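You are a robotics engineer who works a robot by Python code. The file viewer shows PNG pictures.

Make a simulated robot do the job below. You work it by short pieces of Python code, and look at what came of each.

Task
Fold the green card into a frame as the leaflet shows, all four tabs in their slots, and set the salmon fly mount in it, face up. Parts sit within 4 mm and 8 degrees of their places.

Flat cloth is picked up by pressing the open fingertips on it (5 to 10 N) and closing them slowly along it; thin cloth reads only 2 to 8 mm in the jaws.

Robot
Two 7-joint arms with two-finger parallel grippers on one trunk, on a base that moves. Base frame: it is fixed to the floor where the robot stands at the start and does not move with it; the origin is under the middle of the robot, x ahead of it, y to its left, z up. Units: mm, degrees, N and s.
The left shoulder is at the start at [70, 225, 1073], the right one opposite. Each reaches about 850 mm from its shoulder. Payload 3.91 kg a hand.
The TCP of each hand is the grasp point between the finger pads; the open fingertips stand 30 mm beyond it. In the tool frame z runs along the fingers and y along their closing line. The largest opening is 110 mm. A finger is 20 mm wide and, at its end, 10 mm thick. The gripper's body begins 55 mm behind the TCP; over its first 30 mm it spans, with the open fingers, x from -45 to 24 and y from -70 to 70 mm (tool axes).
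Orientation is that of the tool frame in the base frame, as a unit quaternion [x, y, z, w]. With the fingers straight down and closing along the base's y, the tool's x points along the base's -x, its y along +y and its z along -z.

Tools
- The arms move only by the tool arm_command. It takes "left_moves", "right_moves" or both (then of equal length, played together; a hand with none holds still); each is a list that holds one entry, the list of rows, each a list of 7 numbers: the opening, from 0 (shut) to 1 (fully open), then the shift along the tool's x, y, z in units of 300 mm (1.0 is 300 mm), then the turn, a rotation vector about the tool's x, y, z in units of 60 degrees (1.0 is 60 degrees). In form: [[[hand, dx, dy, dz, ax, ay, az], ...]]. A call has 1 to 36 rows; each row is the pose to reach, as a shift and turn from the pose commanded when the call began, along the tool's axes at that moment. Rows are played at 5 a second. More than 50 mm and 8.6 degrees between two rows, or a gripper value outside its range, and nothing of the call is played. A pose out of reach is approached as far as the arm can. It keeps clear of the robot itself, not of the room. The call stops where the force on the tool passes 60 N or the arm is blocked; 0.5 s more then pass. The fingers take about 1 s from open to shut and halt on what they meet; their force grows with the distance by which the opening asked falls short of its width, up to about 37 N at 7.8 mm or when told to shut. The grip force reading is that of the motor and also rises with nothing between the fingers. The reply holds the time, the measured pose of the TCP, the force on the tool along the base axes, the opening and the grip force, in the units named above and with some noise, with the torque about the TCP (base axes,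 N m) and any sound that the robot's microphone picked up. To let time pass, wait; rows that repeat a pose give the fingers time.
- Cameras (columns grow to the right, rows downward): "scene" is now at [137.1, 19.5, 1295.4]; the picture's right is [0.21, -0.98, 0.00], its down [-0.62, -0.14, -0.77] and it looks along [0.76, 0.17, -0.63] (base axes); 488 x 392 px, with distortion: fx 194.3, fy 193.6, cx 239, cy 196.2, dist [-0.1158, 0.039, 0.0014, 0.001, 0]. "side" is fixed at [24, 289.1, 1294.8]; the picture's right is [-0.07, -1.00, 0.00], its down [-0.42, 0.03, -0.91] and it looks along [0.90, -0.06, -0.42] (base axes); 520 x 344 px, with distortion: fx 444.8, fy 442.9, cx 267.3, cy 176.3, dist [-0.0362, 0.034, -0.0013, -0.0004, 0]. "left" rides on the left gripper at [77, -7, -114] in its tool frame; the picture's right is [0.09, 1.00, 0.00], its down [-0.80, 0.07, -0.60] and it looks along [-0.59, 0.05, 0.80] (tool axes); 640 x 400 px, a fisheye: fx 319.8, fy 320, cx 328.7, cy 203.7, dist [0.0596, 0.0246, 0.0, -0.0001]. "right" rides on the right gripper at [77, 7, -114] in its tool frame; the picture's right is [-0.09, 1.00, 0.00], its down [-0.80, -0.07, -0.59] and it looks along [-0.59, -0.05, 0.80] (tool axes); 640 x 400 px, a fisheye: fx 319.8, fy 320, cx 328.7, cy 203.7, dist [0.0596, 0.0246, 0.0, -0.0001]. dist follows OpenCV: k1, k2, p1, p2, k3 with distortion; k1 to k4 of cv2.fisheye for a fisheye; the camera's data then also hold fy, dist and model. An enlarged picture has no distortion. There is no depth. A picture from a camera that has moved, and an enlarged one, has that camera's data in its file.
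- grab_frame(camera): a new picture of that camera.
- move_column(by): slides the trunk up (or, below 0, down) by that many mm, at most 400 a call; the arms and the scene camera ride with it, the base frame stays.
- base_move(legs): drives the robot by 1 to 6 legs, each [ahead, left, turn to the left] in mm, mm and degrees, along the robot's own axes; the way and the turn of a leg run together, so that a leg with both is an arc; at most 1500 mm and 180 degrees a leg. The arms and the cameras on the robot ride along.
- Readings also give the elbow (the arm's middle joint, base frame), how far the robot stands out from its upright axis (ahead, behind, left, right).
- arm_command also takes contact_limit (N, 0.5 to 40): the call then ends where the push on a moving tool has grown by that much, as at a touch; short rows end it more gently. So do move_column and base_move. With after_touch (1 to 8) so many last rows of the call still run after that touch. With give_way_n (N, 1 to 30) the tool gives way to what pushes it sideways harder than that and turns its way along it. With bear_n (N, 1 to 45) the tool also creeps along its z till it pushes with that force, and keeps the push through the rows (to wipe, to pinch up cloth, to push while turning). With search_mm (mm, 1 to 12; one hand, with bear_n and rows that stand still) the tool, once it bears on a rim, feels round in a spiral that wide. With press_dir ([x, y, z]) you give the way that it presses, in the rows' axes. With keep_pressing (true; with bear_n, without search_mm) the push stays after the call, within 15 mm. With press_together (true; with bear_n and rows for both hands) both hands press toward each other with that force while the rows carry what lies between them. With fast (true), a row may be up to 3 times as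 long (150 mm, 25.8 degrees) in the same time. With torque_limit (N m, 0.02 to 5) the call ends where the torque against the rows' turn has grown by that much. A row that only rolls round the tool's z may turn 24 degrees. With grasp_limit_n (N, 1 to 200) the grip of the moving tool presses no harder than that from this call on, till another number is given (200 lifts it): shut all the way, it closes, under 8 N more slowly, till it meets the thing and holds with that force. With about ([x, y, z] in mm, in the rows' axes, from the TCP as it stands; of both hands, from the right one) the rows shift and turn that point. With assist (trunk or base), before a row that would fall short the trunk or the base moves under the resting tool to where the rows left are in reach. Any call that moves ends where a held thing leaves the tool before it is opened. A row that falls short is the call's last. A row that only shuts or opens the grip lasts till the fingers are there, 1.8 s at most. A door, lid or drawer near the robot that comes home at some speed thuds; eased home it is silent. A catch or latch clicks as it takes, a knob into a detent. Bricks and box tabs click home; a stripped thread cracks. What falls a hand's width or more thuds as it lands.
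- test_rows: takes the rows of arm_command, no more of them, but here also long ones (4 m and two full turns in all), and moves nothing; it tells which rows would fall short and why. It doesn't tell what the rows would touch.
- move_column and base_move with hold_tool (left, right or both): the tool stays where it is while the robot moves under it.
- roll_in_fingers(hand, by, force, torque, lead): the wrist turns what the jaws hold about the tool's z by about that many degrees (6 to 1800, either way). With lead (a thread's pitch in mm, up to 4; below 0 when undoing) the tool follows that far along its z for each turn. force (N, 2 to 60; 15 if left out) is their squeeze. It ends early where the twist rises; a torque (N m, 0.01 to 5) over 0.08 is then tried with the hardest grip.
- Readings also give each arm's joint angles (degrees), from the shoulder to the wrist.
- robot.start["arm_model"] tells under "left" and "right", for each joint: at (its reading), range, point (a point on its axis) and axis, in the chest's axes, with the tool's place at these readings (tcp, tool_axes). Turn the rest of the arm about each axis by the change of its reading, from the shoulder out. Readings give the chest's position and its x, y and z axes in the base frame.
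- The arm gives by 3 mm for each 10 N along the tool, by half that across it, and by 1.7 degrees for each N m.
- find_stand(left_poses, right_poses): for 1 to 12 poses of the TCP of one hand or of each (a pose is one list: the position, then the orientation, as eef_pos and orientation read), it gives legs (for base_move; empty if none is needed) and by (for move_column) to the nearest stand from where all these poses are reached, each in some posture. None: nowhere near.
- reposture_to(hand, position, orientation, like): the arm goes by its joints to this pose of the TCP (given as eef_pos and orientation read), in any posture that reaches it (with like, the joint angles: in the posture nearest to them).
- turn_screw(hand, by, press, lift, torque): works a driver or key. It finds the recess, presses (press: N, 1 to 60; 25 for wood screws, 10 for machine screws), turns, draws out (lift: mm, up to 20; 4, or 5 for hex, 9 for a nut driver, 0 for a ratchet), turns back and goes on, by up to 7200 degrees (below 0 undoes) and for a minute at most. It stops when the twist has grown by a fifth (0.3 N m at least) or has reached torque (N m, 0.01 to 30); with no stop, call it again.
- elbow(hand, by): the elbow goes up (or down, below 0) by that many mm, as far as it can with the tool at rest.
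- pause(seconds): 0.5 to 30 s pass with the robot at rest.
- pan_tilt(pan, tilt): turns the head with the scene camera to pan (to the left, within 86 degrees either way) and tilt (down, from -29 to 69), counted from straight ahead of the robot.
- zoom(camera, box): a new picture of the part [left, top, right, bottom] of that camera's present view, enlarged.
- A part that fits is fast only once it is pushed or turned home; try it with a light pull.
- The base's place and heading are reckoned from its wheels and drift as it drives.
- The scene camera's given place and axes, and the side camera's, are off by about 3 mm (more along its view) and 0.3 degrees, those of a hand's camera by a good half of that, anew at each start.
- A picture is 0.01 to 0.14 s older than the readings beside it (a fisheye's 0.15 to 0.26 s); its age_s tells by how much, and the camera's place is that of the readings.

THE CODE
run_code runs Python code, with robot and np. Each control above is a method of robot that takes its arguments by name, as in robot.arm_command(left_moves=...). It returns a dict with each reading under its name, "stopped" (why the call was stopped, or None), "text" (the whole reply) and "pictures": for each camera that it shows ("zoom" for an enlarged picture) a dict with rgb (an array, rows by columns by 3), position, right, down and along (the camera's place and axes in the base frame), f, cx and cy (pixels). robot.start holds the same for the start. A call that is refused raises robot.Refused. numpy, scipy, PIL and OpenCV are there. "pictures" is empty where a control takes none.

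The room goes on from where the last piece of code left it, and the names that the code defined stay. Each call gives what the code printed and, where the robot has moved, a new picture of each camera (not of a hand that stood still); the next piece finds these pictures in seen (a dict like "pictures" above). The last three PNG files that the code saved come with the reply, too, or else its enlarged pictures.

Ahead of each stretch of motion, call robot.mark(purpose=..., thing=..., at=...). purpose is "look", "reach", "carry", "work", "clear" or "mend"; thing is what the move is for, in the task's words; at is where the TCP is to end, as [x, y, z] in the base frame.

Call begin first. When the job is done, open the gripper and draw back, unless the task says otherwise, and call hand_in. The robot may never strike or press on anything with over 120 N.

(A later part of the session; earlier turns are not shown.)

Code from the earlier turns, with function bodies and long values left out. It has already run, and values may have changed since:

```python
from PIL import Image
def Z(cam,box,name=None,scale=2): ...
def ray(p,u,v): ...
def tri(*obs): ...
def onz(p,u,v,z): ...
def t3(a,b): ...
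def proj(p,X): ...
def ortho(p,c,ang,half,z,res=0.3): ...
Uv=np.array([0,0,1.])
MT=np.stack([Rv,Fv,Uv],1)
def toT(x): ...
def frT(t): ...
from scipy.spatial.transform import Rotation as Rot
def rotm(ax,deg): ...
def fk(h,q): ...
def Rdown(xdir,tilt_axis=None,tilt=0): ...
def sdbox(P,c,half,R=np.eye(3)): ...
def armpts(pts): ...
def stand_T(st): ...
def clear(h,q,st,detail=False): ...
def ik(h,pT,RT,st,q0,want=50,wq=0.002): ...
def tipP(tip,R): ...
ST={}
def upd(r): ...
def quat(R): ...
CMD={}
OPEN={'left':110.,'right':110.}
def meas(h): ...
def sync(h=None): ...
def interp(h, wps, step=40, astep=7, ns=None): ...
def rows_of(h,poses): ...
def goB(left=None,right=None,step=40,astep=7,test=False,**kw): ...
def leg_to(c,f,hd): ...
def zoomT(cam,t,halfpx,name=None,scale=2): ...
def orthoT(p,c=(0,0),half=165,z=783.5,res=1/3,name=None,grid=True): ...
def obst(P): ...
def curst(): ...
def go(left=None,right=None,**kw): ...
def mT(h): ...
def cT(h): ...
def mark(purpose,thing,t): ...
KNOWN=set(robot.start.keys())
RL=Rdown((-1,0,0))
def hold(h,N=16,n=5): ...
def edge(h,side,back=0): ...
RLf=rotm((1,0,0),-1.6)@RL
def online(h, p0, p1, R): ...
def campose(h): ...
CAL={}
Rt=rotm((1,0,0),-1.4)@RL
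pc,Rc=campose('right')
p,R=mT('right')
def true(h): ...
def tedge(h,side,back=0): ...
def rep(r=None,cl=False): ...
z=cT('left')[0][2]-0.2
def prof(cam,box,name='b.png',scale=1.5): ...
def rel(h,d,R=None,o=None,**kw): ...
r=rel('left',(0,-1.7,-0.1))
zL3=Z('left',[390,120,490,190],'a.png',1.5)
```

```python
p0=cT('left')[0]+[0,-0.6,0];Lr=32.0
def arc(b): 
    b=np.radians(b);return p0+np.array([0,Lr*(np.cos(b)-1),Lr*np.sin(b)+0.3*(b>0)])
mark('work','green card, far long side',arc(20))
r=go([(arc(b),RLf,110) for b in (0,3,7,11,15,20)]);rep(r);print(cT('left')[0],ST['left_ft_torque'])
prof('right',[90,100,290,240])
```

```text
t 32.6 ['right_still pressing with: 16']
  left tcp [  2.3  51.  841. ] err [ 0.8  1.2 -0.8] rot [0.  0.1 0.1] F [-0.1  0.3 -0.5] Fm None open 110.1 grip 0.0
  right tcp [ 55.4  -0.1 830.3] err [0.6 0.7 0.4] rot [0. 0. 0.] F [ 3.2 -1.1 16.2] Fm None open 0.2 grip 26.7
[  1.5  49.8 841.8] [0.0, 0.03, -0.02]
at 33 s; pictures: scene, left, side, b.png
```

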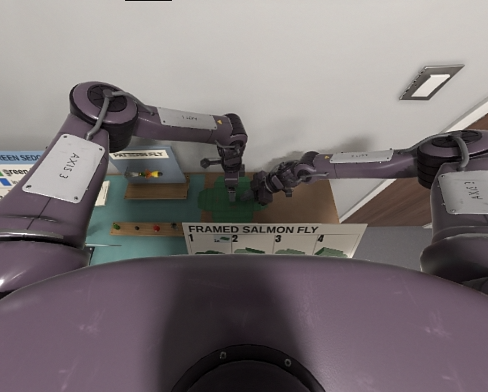

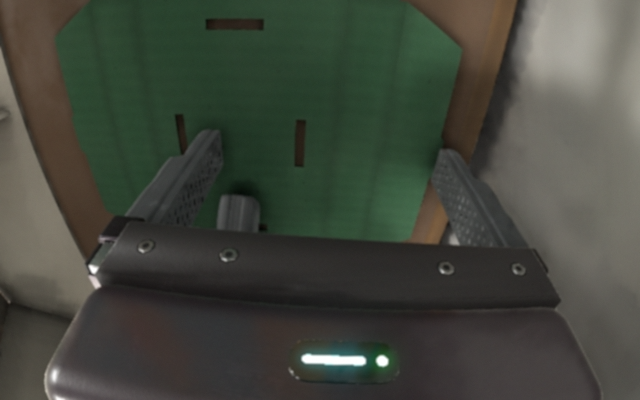

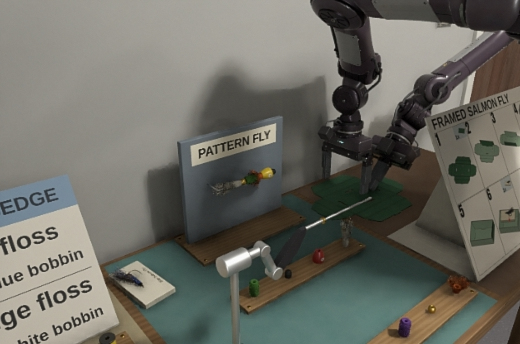

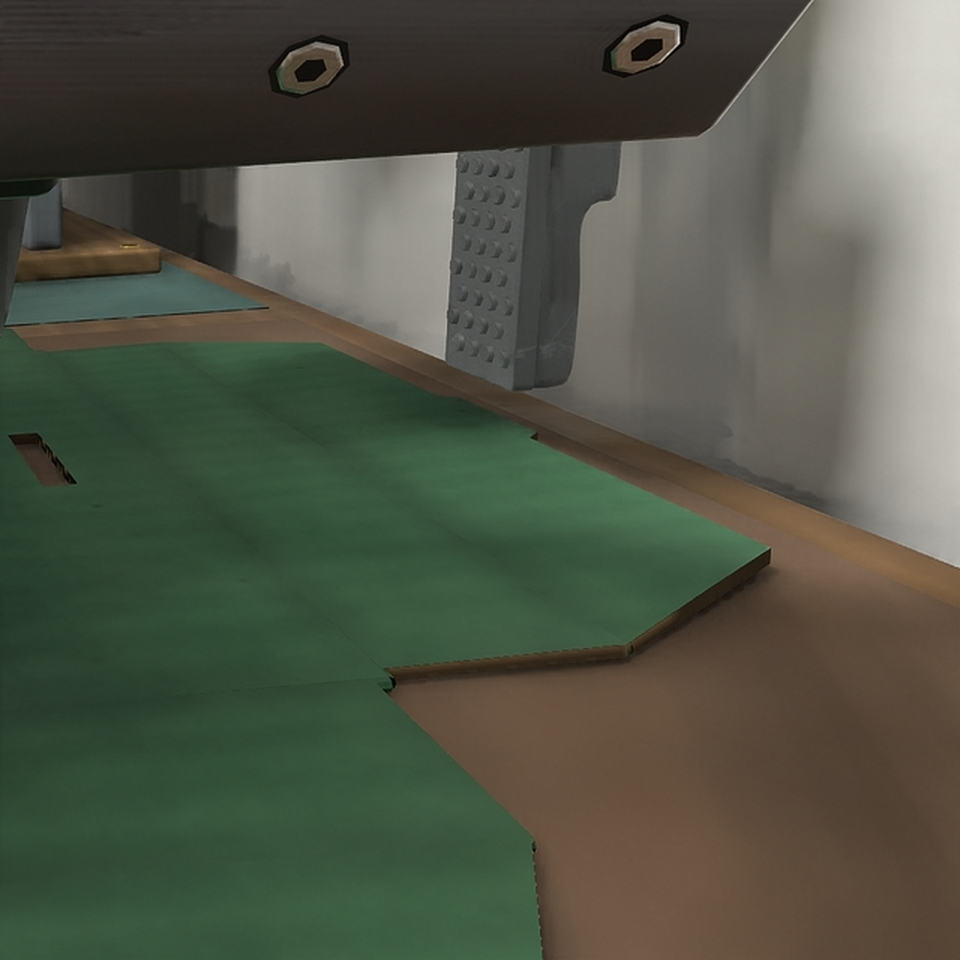

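```python
zR4=prof('right',[110,160,200,220]);zR5=prof('right',[105,90,215,170],'a.png');zD4=Z('side',[295,150,381,207],'c.png',2)
```

```text
at 33 s; pictures: b.png, a.png, c.png
```

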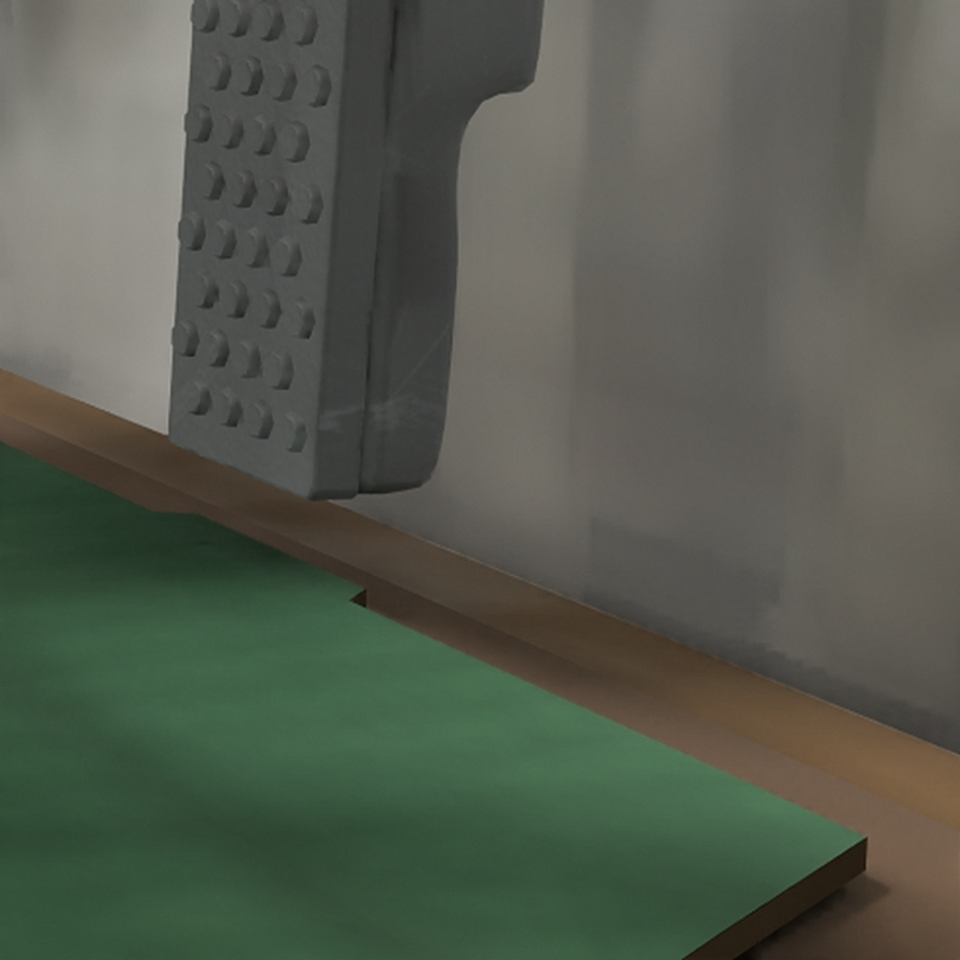

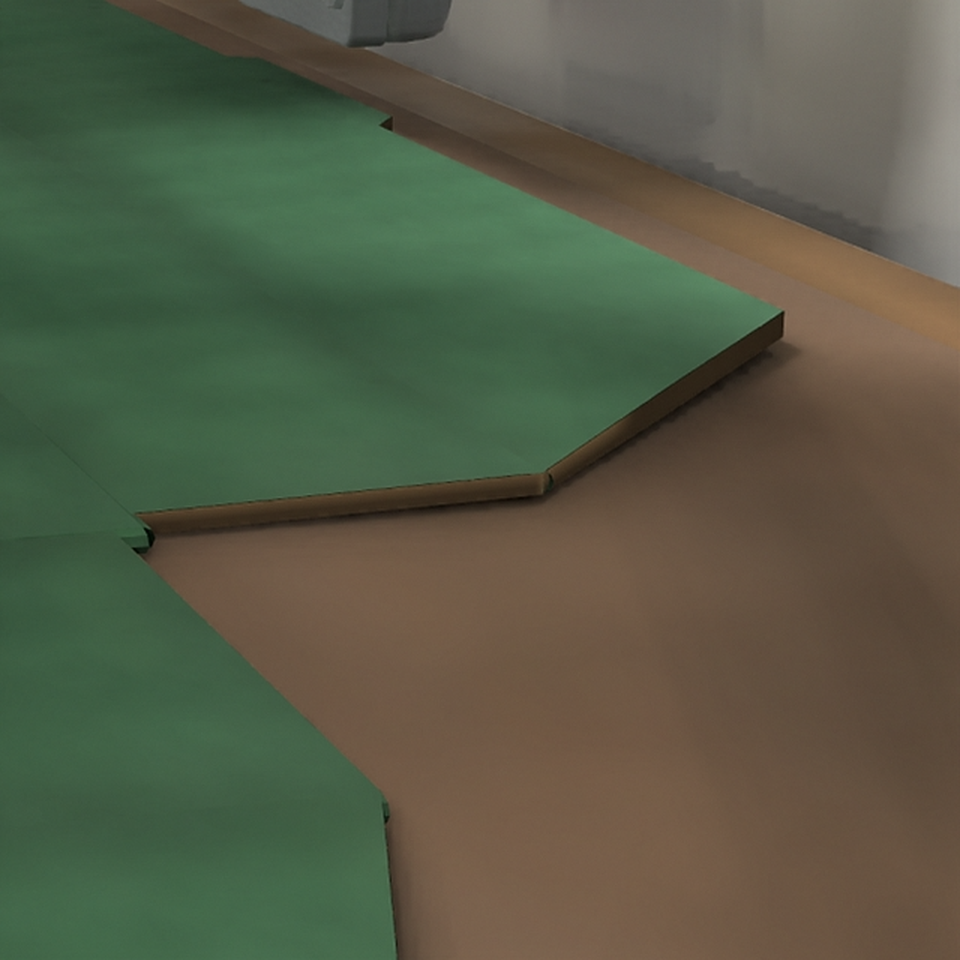

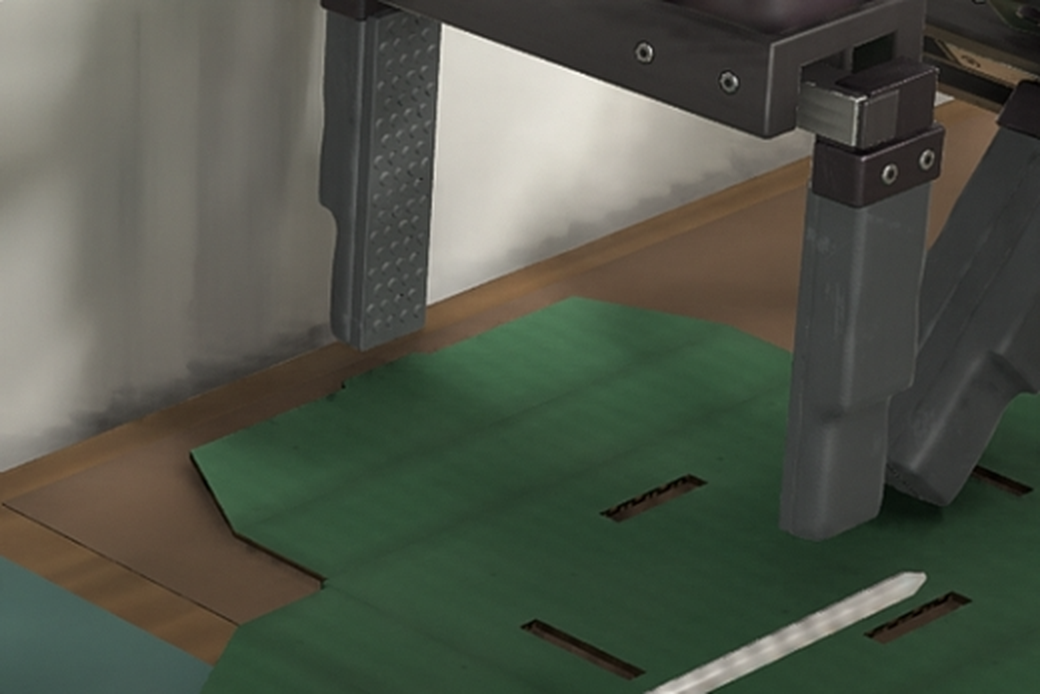

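```python
mark('mend','green card, far long side',(1.5,52,830.8))
r=go([((1.5,55.5,838),RLf,110),((1.5,55.5,831),RLf,110),((1.5,52.0,830.8),RLf,110)],step=3.6);rep(r)
prof('right',[110,160,200,220],'a.png')
mark('work','green card, far long side',(1.5,51.7,835))
r=go([((1.5,51.9,832.8),RLf,110),((1.5,51.7,835),RLf,110)]);rep(r);print(ST['left_ft_torque'])
prof('right',[110,160,200,220],'b.png');prof('right',[105,90,215,170],'c.png')
```

```text
t 34.1 ['right_still pressing with: 16']
  left tcp [  0.6  52.1 831.4] err [-0.9  0.1  0.6] rot [0.3 0.  0. ] F [0.3 2.3 1.4] Fm None open 110.1 grip 0.0
  right tcp [ 55.3   0.  830.3] err [0.6 0.8 0.4] rot [-0.1  0.   0. ] F [ 2.1 -2.5 16.7] Fm None open 0.2 grip 25.6
t 34.9 ['right_still pressing with: 16']
  left tcp [  1.2  52.2 833.3] err [-0.3  0.5 -1.7] rot [0.2 0.1 0. ] F [-0.8  3.7  0. ] Fm None open 110.1 grip 0.0
  right tcp [ 55.3   0.  830.2] err [0.6 0.8 0.3] rot [-0.  0.  0.] F [ 2.7 -1.9 15.5] Fm None open 0.2 grip 25.6
[0.06, -0.03, 0.03]
at 35 s; pictures: scene, left, side, a.png, b.png, c.png
```

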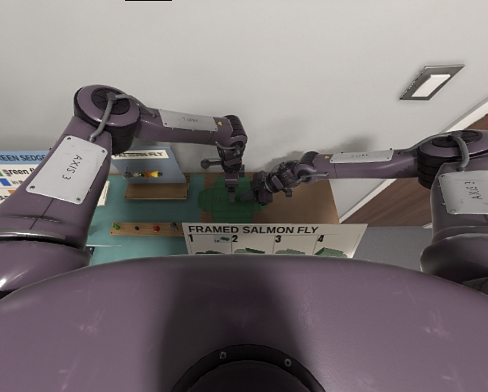

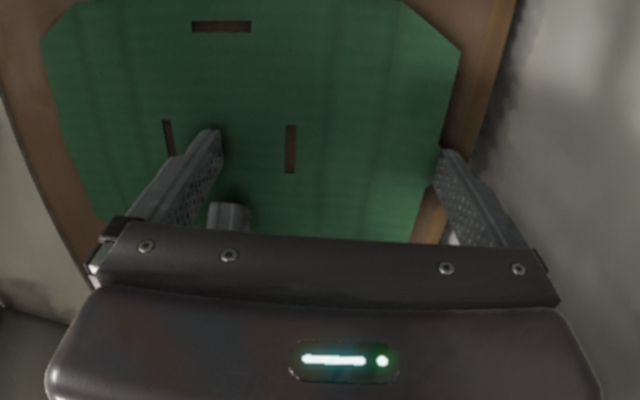

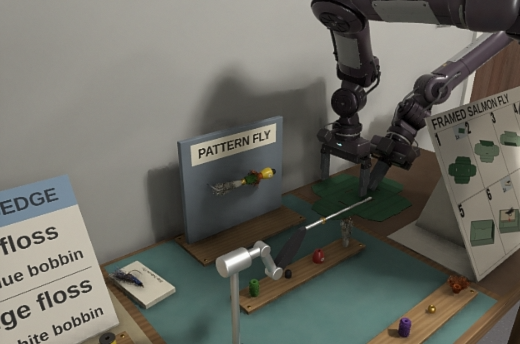

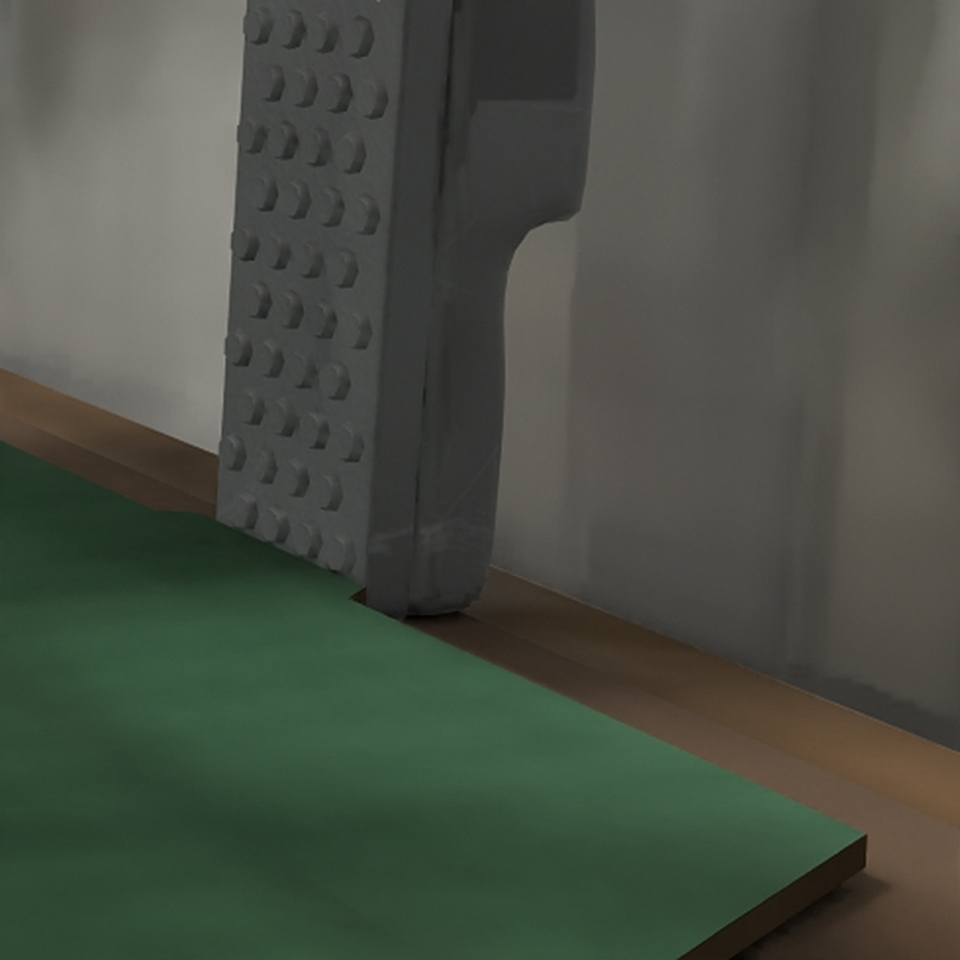

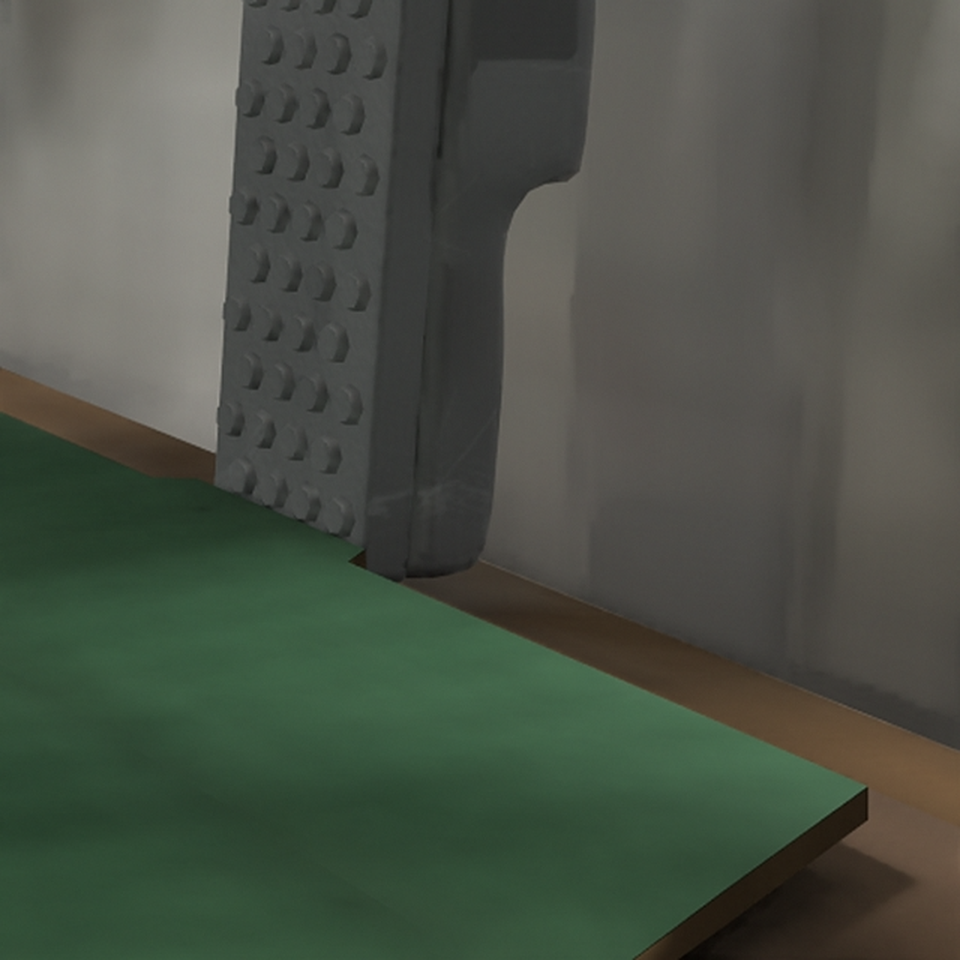

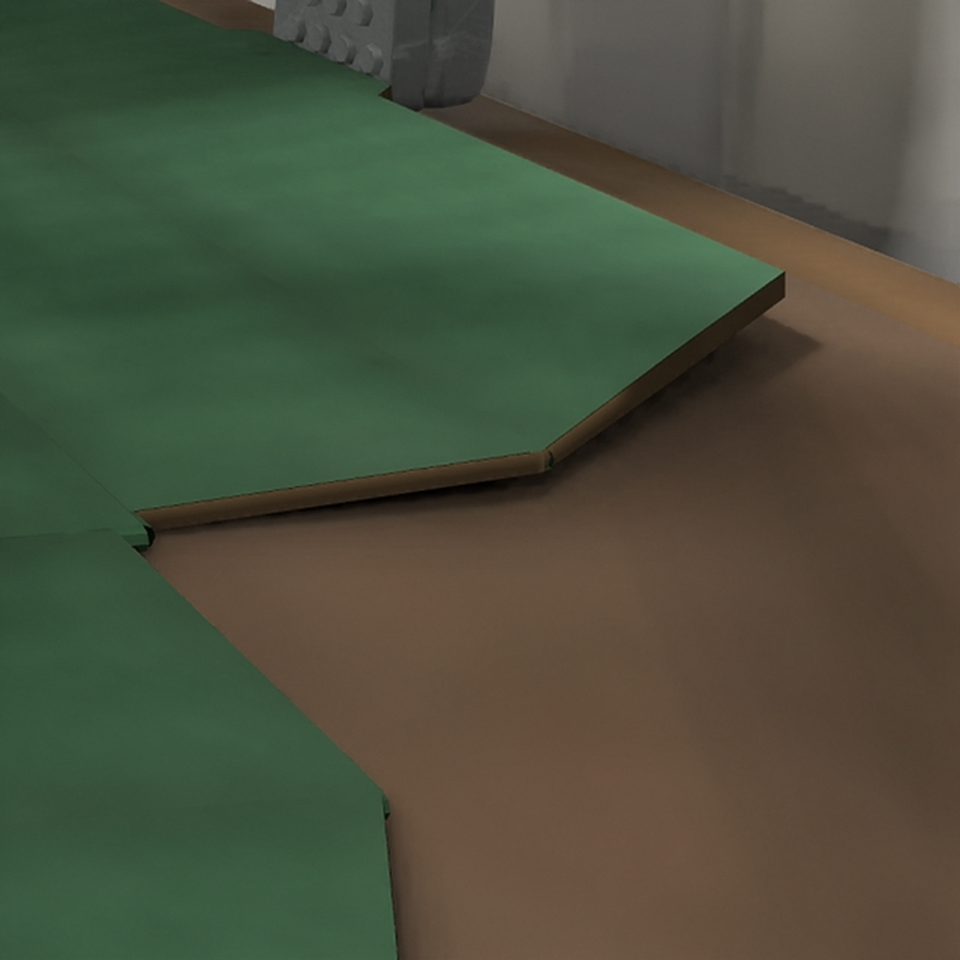

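```python
WL,SL=25.7,32.1;ZH=800.4
CC=np.array([0.8,-1.1,ZH])
class Side:
    def __init__(s,h,n,dist,R0,c):
        s.h=h;s.n=np.array(n,float);s.R0=R0;s.H=np.array(c,float)+s.n*dist
        s.sg=np.sign(R0[:,1]@s.n);s.ax=np.cross(s.n,Uv)   # + turn about ax folds inward
    def pt(s,sh): return s.H+s.n*sh[0]+Uv*sh[1]
    def pose(s,sh,tilt,op,ref='outer'):
        R=rotm(s.ax,tilt)@s.R0
        y={'outer':op/2,'back':op/2+10,'mid':0,'inner':-op/2,'innerback':-op/2-10}[ref]*s.sg
        return (s.pt(sh)-R@[0,y,30],R,op)
    def go(s,w,**kw): return go(**{s.h:w},**kw)
    def where(s,ref='outer',src=None):
        p,R=(src or cT)(s.h);op=OPEN[s.h] if src is None else ST[s.h+'_opening']
        y={'outer':op/2,'back':op/2+10,'mid':0,'inner':-op/2,'innerback':-op/2-10}[ref]*s.sg
        e=p+R@[0,y,30]-s.H;return np.array([e@s.n,e[2]])
def u(a): a=np.radians(a);return np.array([np.cos(a),np.sin(a)])
far=Side('left',(0,1,0),50.8,rotm((1,0,0),-0.2)@RL,CC+[0.7,0,0])
print(far.where())
def liftpt(a,rad=56.6,m=1.6): return rad*u(a)+u(a-90)-[0,m]
print(liftpt(5.5))
w=[far.pose(liftpt(a),-1.4,110) for a in (9,14,20,27,34,41,48,55,61,65)]
mark('work','green card, far long side',w[-1][0])
r=far.go(w);rep(r,True)
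zR=prof('right',[110,90,330,245],'a.png');zD=Z('side',[285,130,395,210],'b.png',2)
```

```text
[56.1  3.1]
[56.4  2.8]
t 37.4 ['right_still pressing with: 16']
  left tcp [  1.1  20.4 881.1] err [-0.4 -0.  -0.1] rot [0.4 0.1 0.1] F [-0.3  1.8  1. ] Fm None open 110.1 grip 0.1
      [95.8, 9.1, -122.9, 84.8, -58.9, 9.3, 76.2] {'leaf': 166, 'wedge': 157, 'pat': 152, 'wall': 66, 'vise': 222, 'recipe': 428, 'tuft': 230}
  right tcp [ 55.3  -0.  830.2] err [0.5 0.7 0.3] rot [-0.  0.  0.] F [ 3.1 -2.1 16.6] Fm None open 0.2 grip 25.9
      [79.1, 34.3, -123.0, 90.7, -15.3, 14.7, 57.4] {'leaf': 83, 'wedge': 109, 'pat': 298, 'wall': 89, 'vise': 433, 'recipe': 715, 'tuft': 317}
at 37 s; pictures: scene, left, side, a.png, b.png
```

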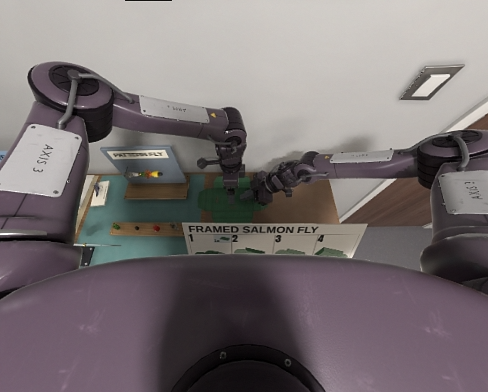

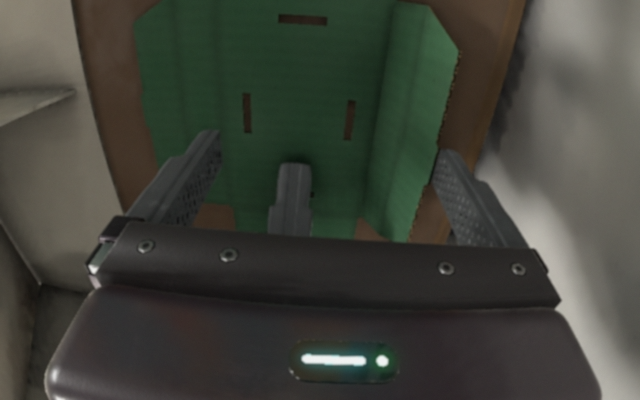

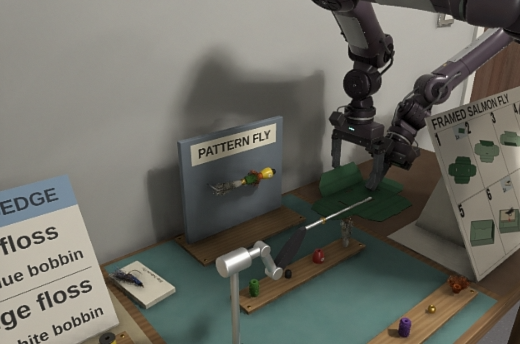

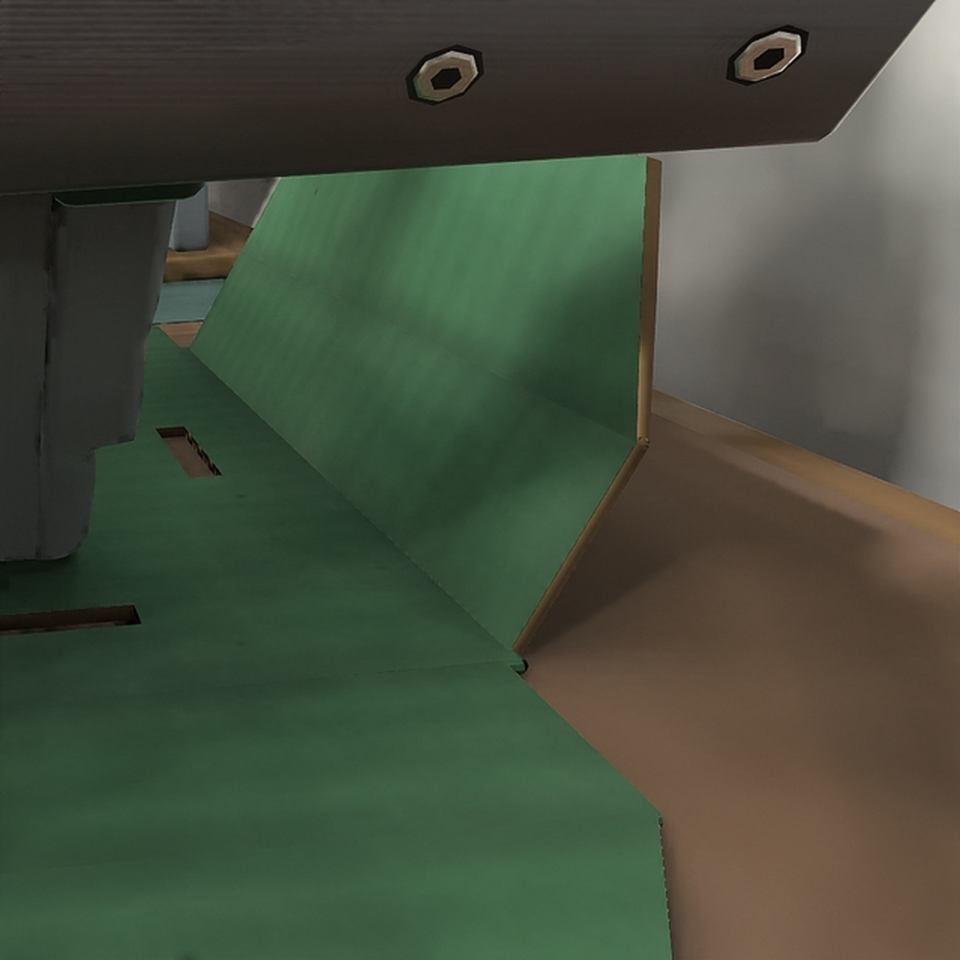

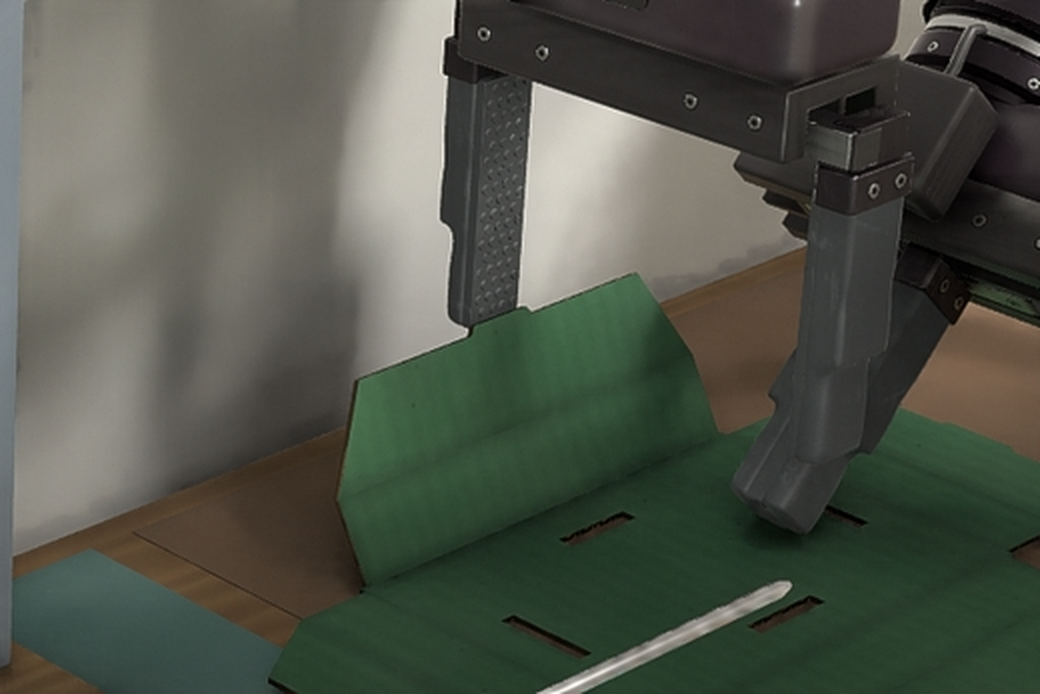

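```python
def onplane(p,u_,v_,axis,val):
    o,d=ray(p,u_,v_);o=toT(o);d=d@MT;return o+d*(val-o[axis])/d[axis]
def unflip(p,x,y,scale=1.5):
    H,W=p['rgb'].shape[:2];return W-0.5-x/scale,H-0.5-y/scale
def angles(p,h1,c2,tip,axis,e1,e2,n,scale=1.5):
    A=onplane(p,*unflip(p,*h1,scale),axis,e1);B=onplane(p,*unflip(p,*c2,scale),axis,e1);n=np.array(n)
    w=np.array([(B-A)@n,(B-A)[2]]);a=np.degrees(np.arctan2(w[1],w[0]));print('hinge',A,'wall',w,np.linalg.norm(w).round(1),'a',a.round(1))
    if tip:
        T=onplane(p,*unflip(p,*tip,scale),axis,e2);s=np.array([(T-B)@n,(T-B)[2]]);ph=np.degrees(np.arctan2(s[1],s[0]))%360
        print('slope',np.linalg.norm(s).round(1),'phi',ph.round(1),'b',(ph-a).round(1),'shoulder',w+s)
angles(zR,(517,655),(644,441),(654,157),0,75.5,59,(0,1,0))
print(toT(zR['position']))
for nm,pp in (('tilt35',far.pose(WL*u(50)+17*u(125),35,2,'mid')),('tilt45',far.pose(WL*u(55)+17*u(135),45,2,'mid'))):
    q,e,c=ik('left',pp[0],pp[1],curst(),np.array(ST['left_joint angles']),want=0);print(nm,q,e,clear('left',q,curst(),True))
```

```text
hinge [ 75.5  50.9 800.1] wall [13.  22.8] 26.3 a 60.4
slope 29.6 phi 70.3 b 9.8 shoulder [23.  50.7]
[189.1  -7.5 862.3]
tilt35 [  96.9    3.7 -136.    98.8  -45.6  -34.1   92.8] 0.0003695476298883009 {'leaf': 76, 'wedge': 62, 'pat': 171, 'wall': 131, 'vise': 225, 'recipe': 450, 'tuft': 181}
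tilt45 [  94.4   -0.5 -139.1  100.3  -48.2  -47.6  100.5] 0.000370848352726497 {'leaf': 45, 'wedge': 25, 'pat': 184, 'wall': 157, 'vise': 223, 'recipe': 460, 'tuft': 166}
at 37 s; pictures: none, as the robot has not moved
```

```python
w=[far.pose((26.3,46),-1,110),far.pose((26.3,38.5),0,110)]
for s,o in ((-18,90),(-7,68),(4,47),(13,28),(16.5,14),(16.5,1.0)): w.append(far.pose((s,38),0,o,'mid'))
mark('work','green card, far long side',w[-1][0])
r=far.go(w);rep(r,True)
zR=prof('right',[110,90,330,245],'a.png');zD=Z('side',[285,130,395,210],'b.png',2)
```

```text
t 39.8 ['right_still pressing with: 16']
  left tcp [  1.3  65.  867.9] err [-0.2 -1.3 -0.5] rot [-0.1  0.1 -0.2] F [ 0.2 -2.8  0.9] Fm None open 0.9 grip 37.1
      [93.0, 5.0, -124.5, 72.3, -57.9, 12.7, 69.6] {'leaf': 161, 'wedge': 196, 'pat': 149, 'wall': 26, 'vise': 219, 'recipe': 438, 'tuft': 248}
  right tcp [ 55.2   0.5 830.3] err [0.4 1.3 0.4] rot [ 0.1 -0.  -0. ] F [ 2.9 -1.8 15.7] Fm None open 0.2 grip 25.8
      [79.1, 34.2, -123.0, 90.6, -15.3, 14.6, 57.4] {'leaf': 82, 'wedge': 108, 'pat': 299, 'wall': 90, 'vise': 433, 'recipe': 715, 'tuft': 317}
at 40 s; pictures: scene, left, side, a.png, b.png
```

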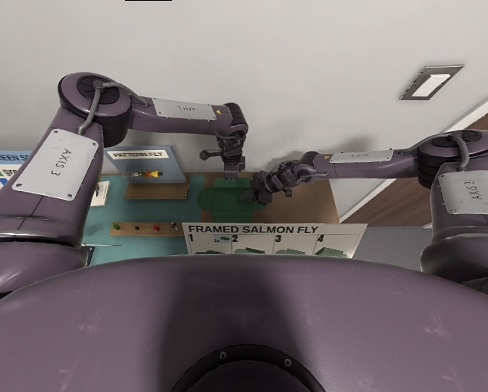

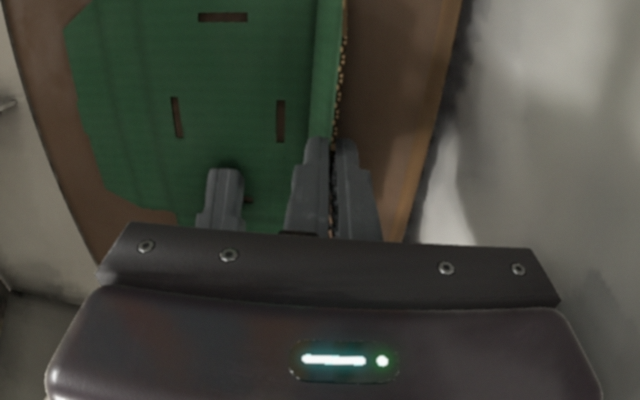

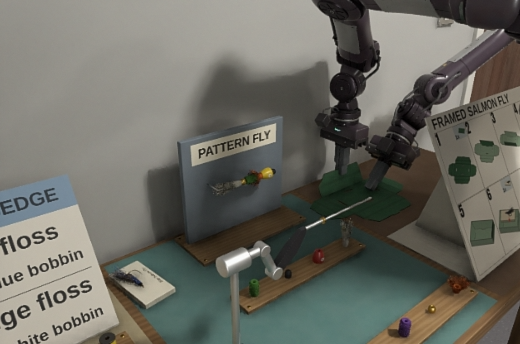

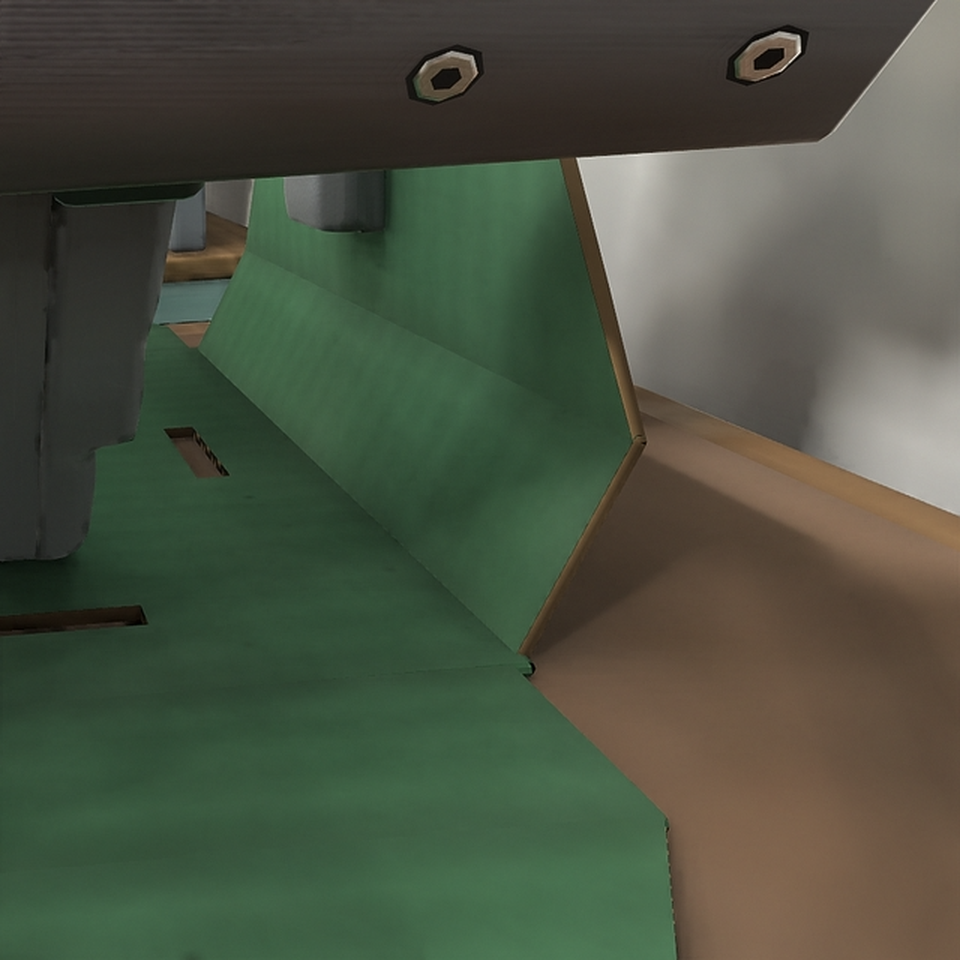

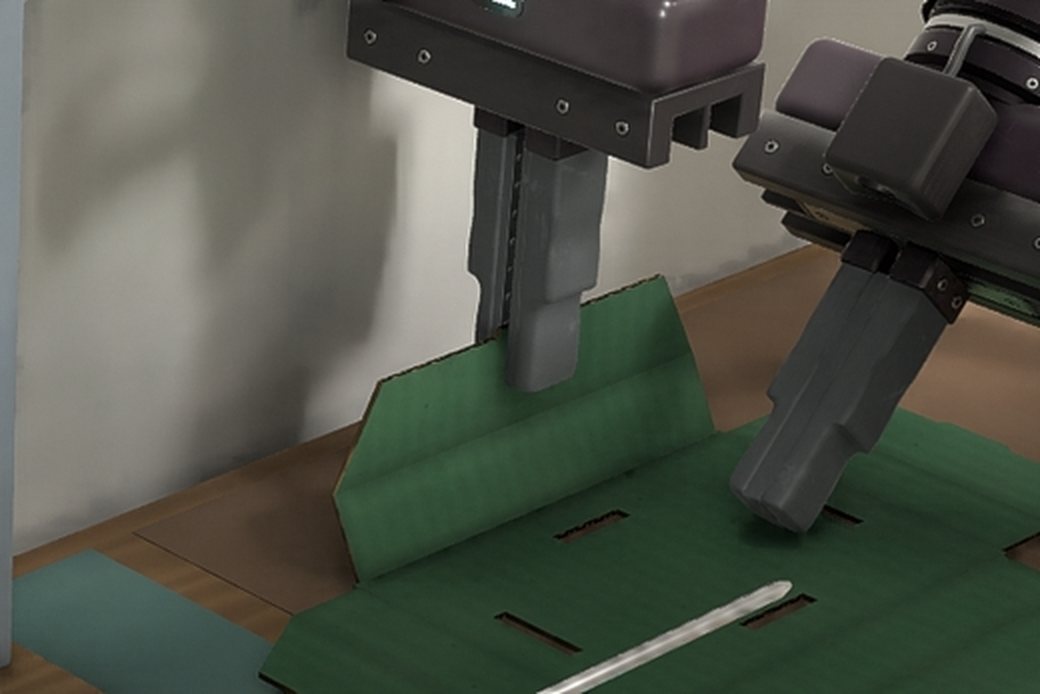

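```python
angles(zR,(523,655),(640,440),None,0,75.5,59,(0,1,0))
far.H[1]=51.5;print(far.where('mid'))
def pinchpose(S,a,t,l=15.3,off=1.7,op=1.0): return S.pose(WL*u(a)+l*u(90+t)+off*u(t),t,op,'mid')
w=[pinchpose(far,62-10*s,36*s) for s in np.linspace(0,1,8)[1:]]
mark('work','green card, far long side',w[-1][0])
r=far.go(w);rep(r,True);print(np.array(ST['left_ft_torque'])@MT*1000)
zR=prof('right',[110,90,330,245],'a.png');zD=Z('side',[285,130,395,210],'b.png',2)
```

```text
hinge [ 75.5  52.1 800.2] wall [11.9 23.1] 25.9 a 62.8
[14.7 38. ]
t 41.6 ['right_still pressing with: 16']
  left tcp [ -0.2  43.1 858.9] err [-1.7  0.9  0.5] rot [ 0.3  0.  -0.2] F [ 0.  -2.4  0.1] Fm None open 0.9 grip 36.3
      [90.1, 10.4, -127.7, 98.2, -49.2, -41.2, 84.4] {'leaf': 75, 'wedge': 57, 'pat': 168, 'wall': 134, 'vise': 207, 'recipe': 407, 'tuft': 181}
  right tcp [ 55.2   2.6 831.4] err [0.5 3.4 1.5] rot [ 0.2 -0.  -0.1] F [ 2.7 -0.3 17.6] Fm None open 0.2 grip 26.2
      [78.7, 33.9, -123.0, 90.0, -15.0, 14.7, 57.2] {'leaf': 81, 'wedge': 107, 'pat': 299, 'wall': 90, 'vise': 432, 'recipe': 715, 'tuft': 316}
[-191.3 -232.  -190. ]
at 42 s; pictures: scene, left, side, a.png, b.png
```

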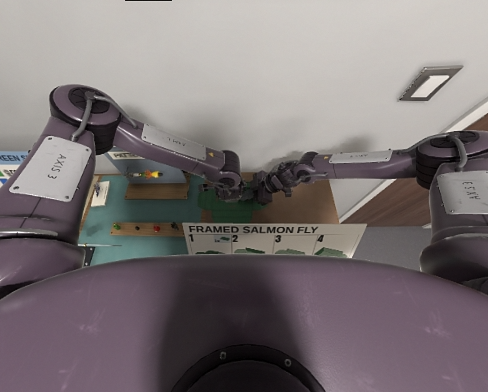

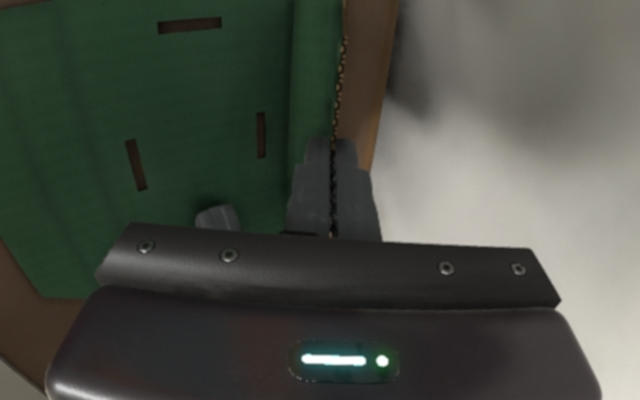

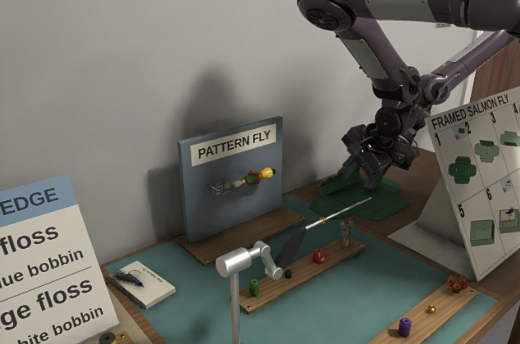

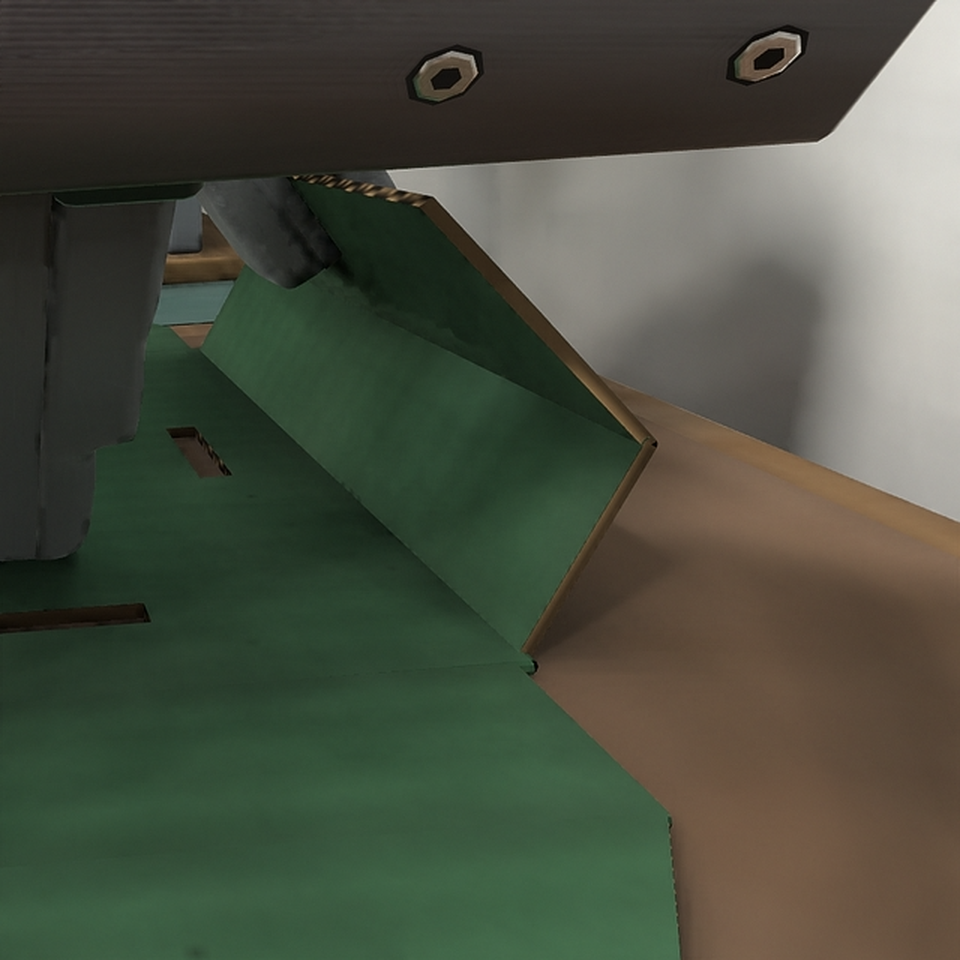

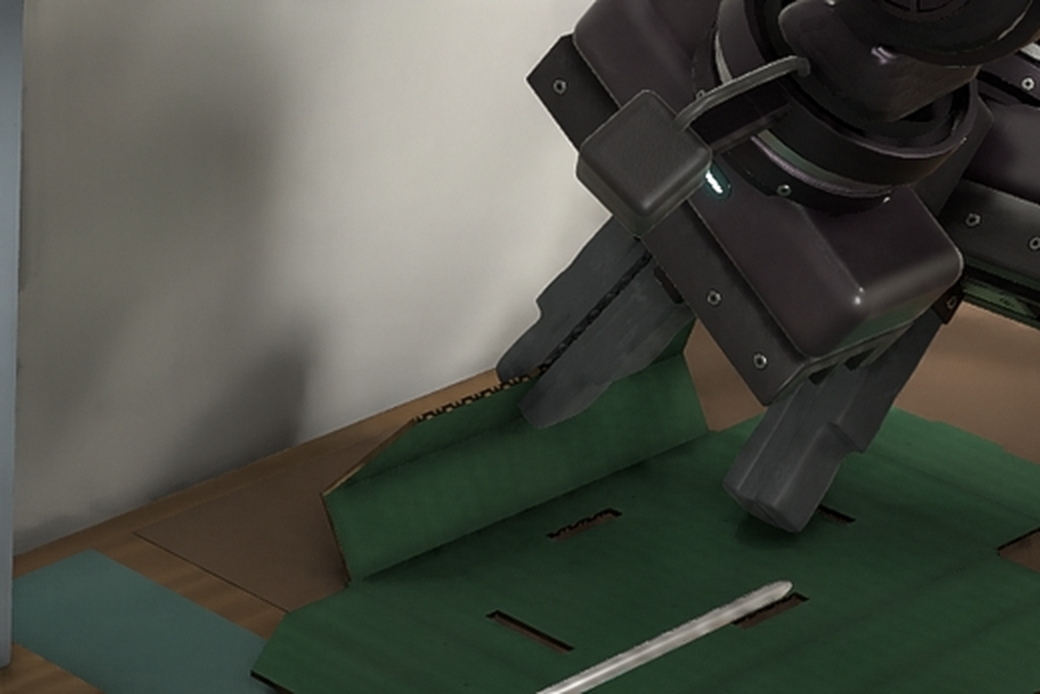

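```python
angles(zR,(528,652),(652,443),(428,200),0,75.5,59,(0,1,0))
far.H[1]=53.8;print(far.where('mid'))
def surf(a,ph,l,off=1.0): return WL*u(a)+l*u(ph)+off*u(ph-90)
m=far.where('mid')
w=[far.pose(m,36,28,'mid')]
e0=m+14*u(36);e1=surf(60,120,26,4)
for s in np.linspace(0,1,6)[1:]: w.append(far.pose(e0+(e1-e0)*s,36*(1-s),28))
r=far.go(w,astep=7.5);rep(r,True);print(np.array(ST['left_ft_torque'])@MT*1000)
zR=prof('right',[110,90,330,245],'a.png');zD=Z('side',[285,130,395,210],'b.png',2)
```

```text
hinge [ 75.5  54.8 801.7] wall [12.6 22.4] 25.7 a 60.7
slope 30.2 phi 124.6 b 63.9 shoulder [-4.6 47.3]
[ 5.9 33.6]
t 43.9 ['right_still pressing with: 16']
  left tcp [  0.8  43.6 876.1] err [-0.7  0.3 -1.2] rot [ 0.3 -0.  -0.2] F [-0.1  0.3  0.5] Fm None open 28.3 grip 0.9
      [91.6, 9.3, -118.5, 78.6, -62.4, 6.4, 70.2] {'leaf': 165, 'wedge': 176, 'pat': 148, 'wall': 47, 'vise': 215, 'recipe': 418, 'tuft': 239}
  right tcp [ 55.3   2.7 831.5] err [0.6 3.5 1.6] rot [ 0.1  0.  -0.1] F [ 0.6 -0.3 14.6] Fm None open 0.2 grip 26.1
      [79.0, 34.1, -122.9, 90.4, -15.2, 14.6, 57.4] {'leaf': 84, 'wedge': 111, 'pat': 297, 'wall': 87, 'vise': 432, 'recipe': 714, 'tuft': 317}
[ 60.4 -18.8 -10. ]
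at 44 s; pictures: scene, left, side, a.png, b.png
```

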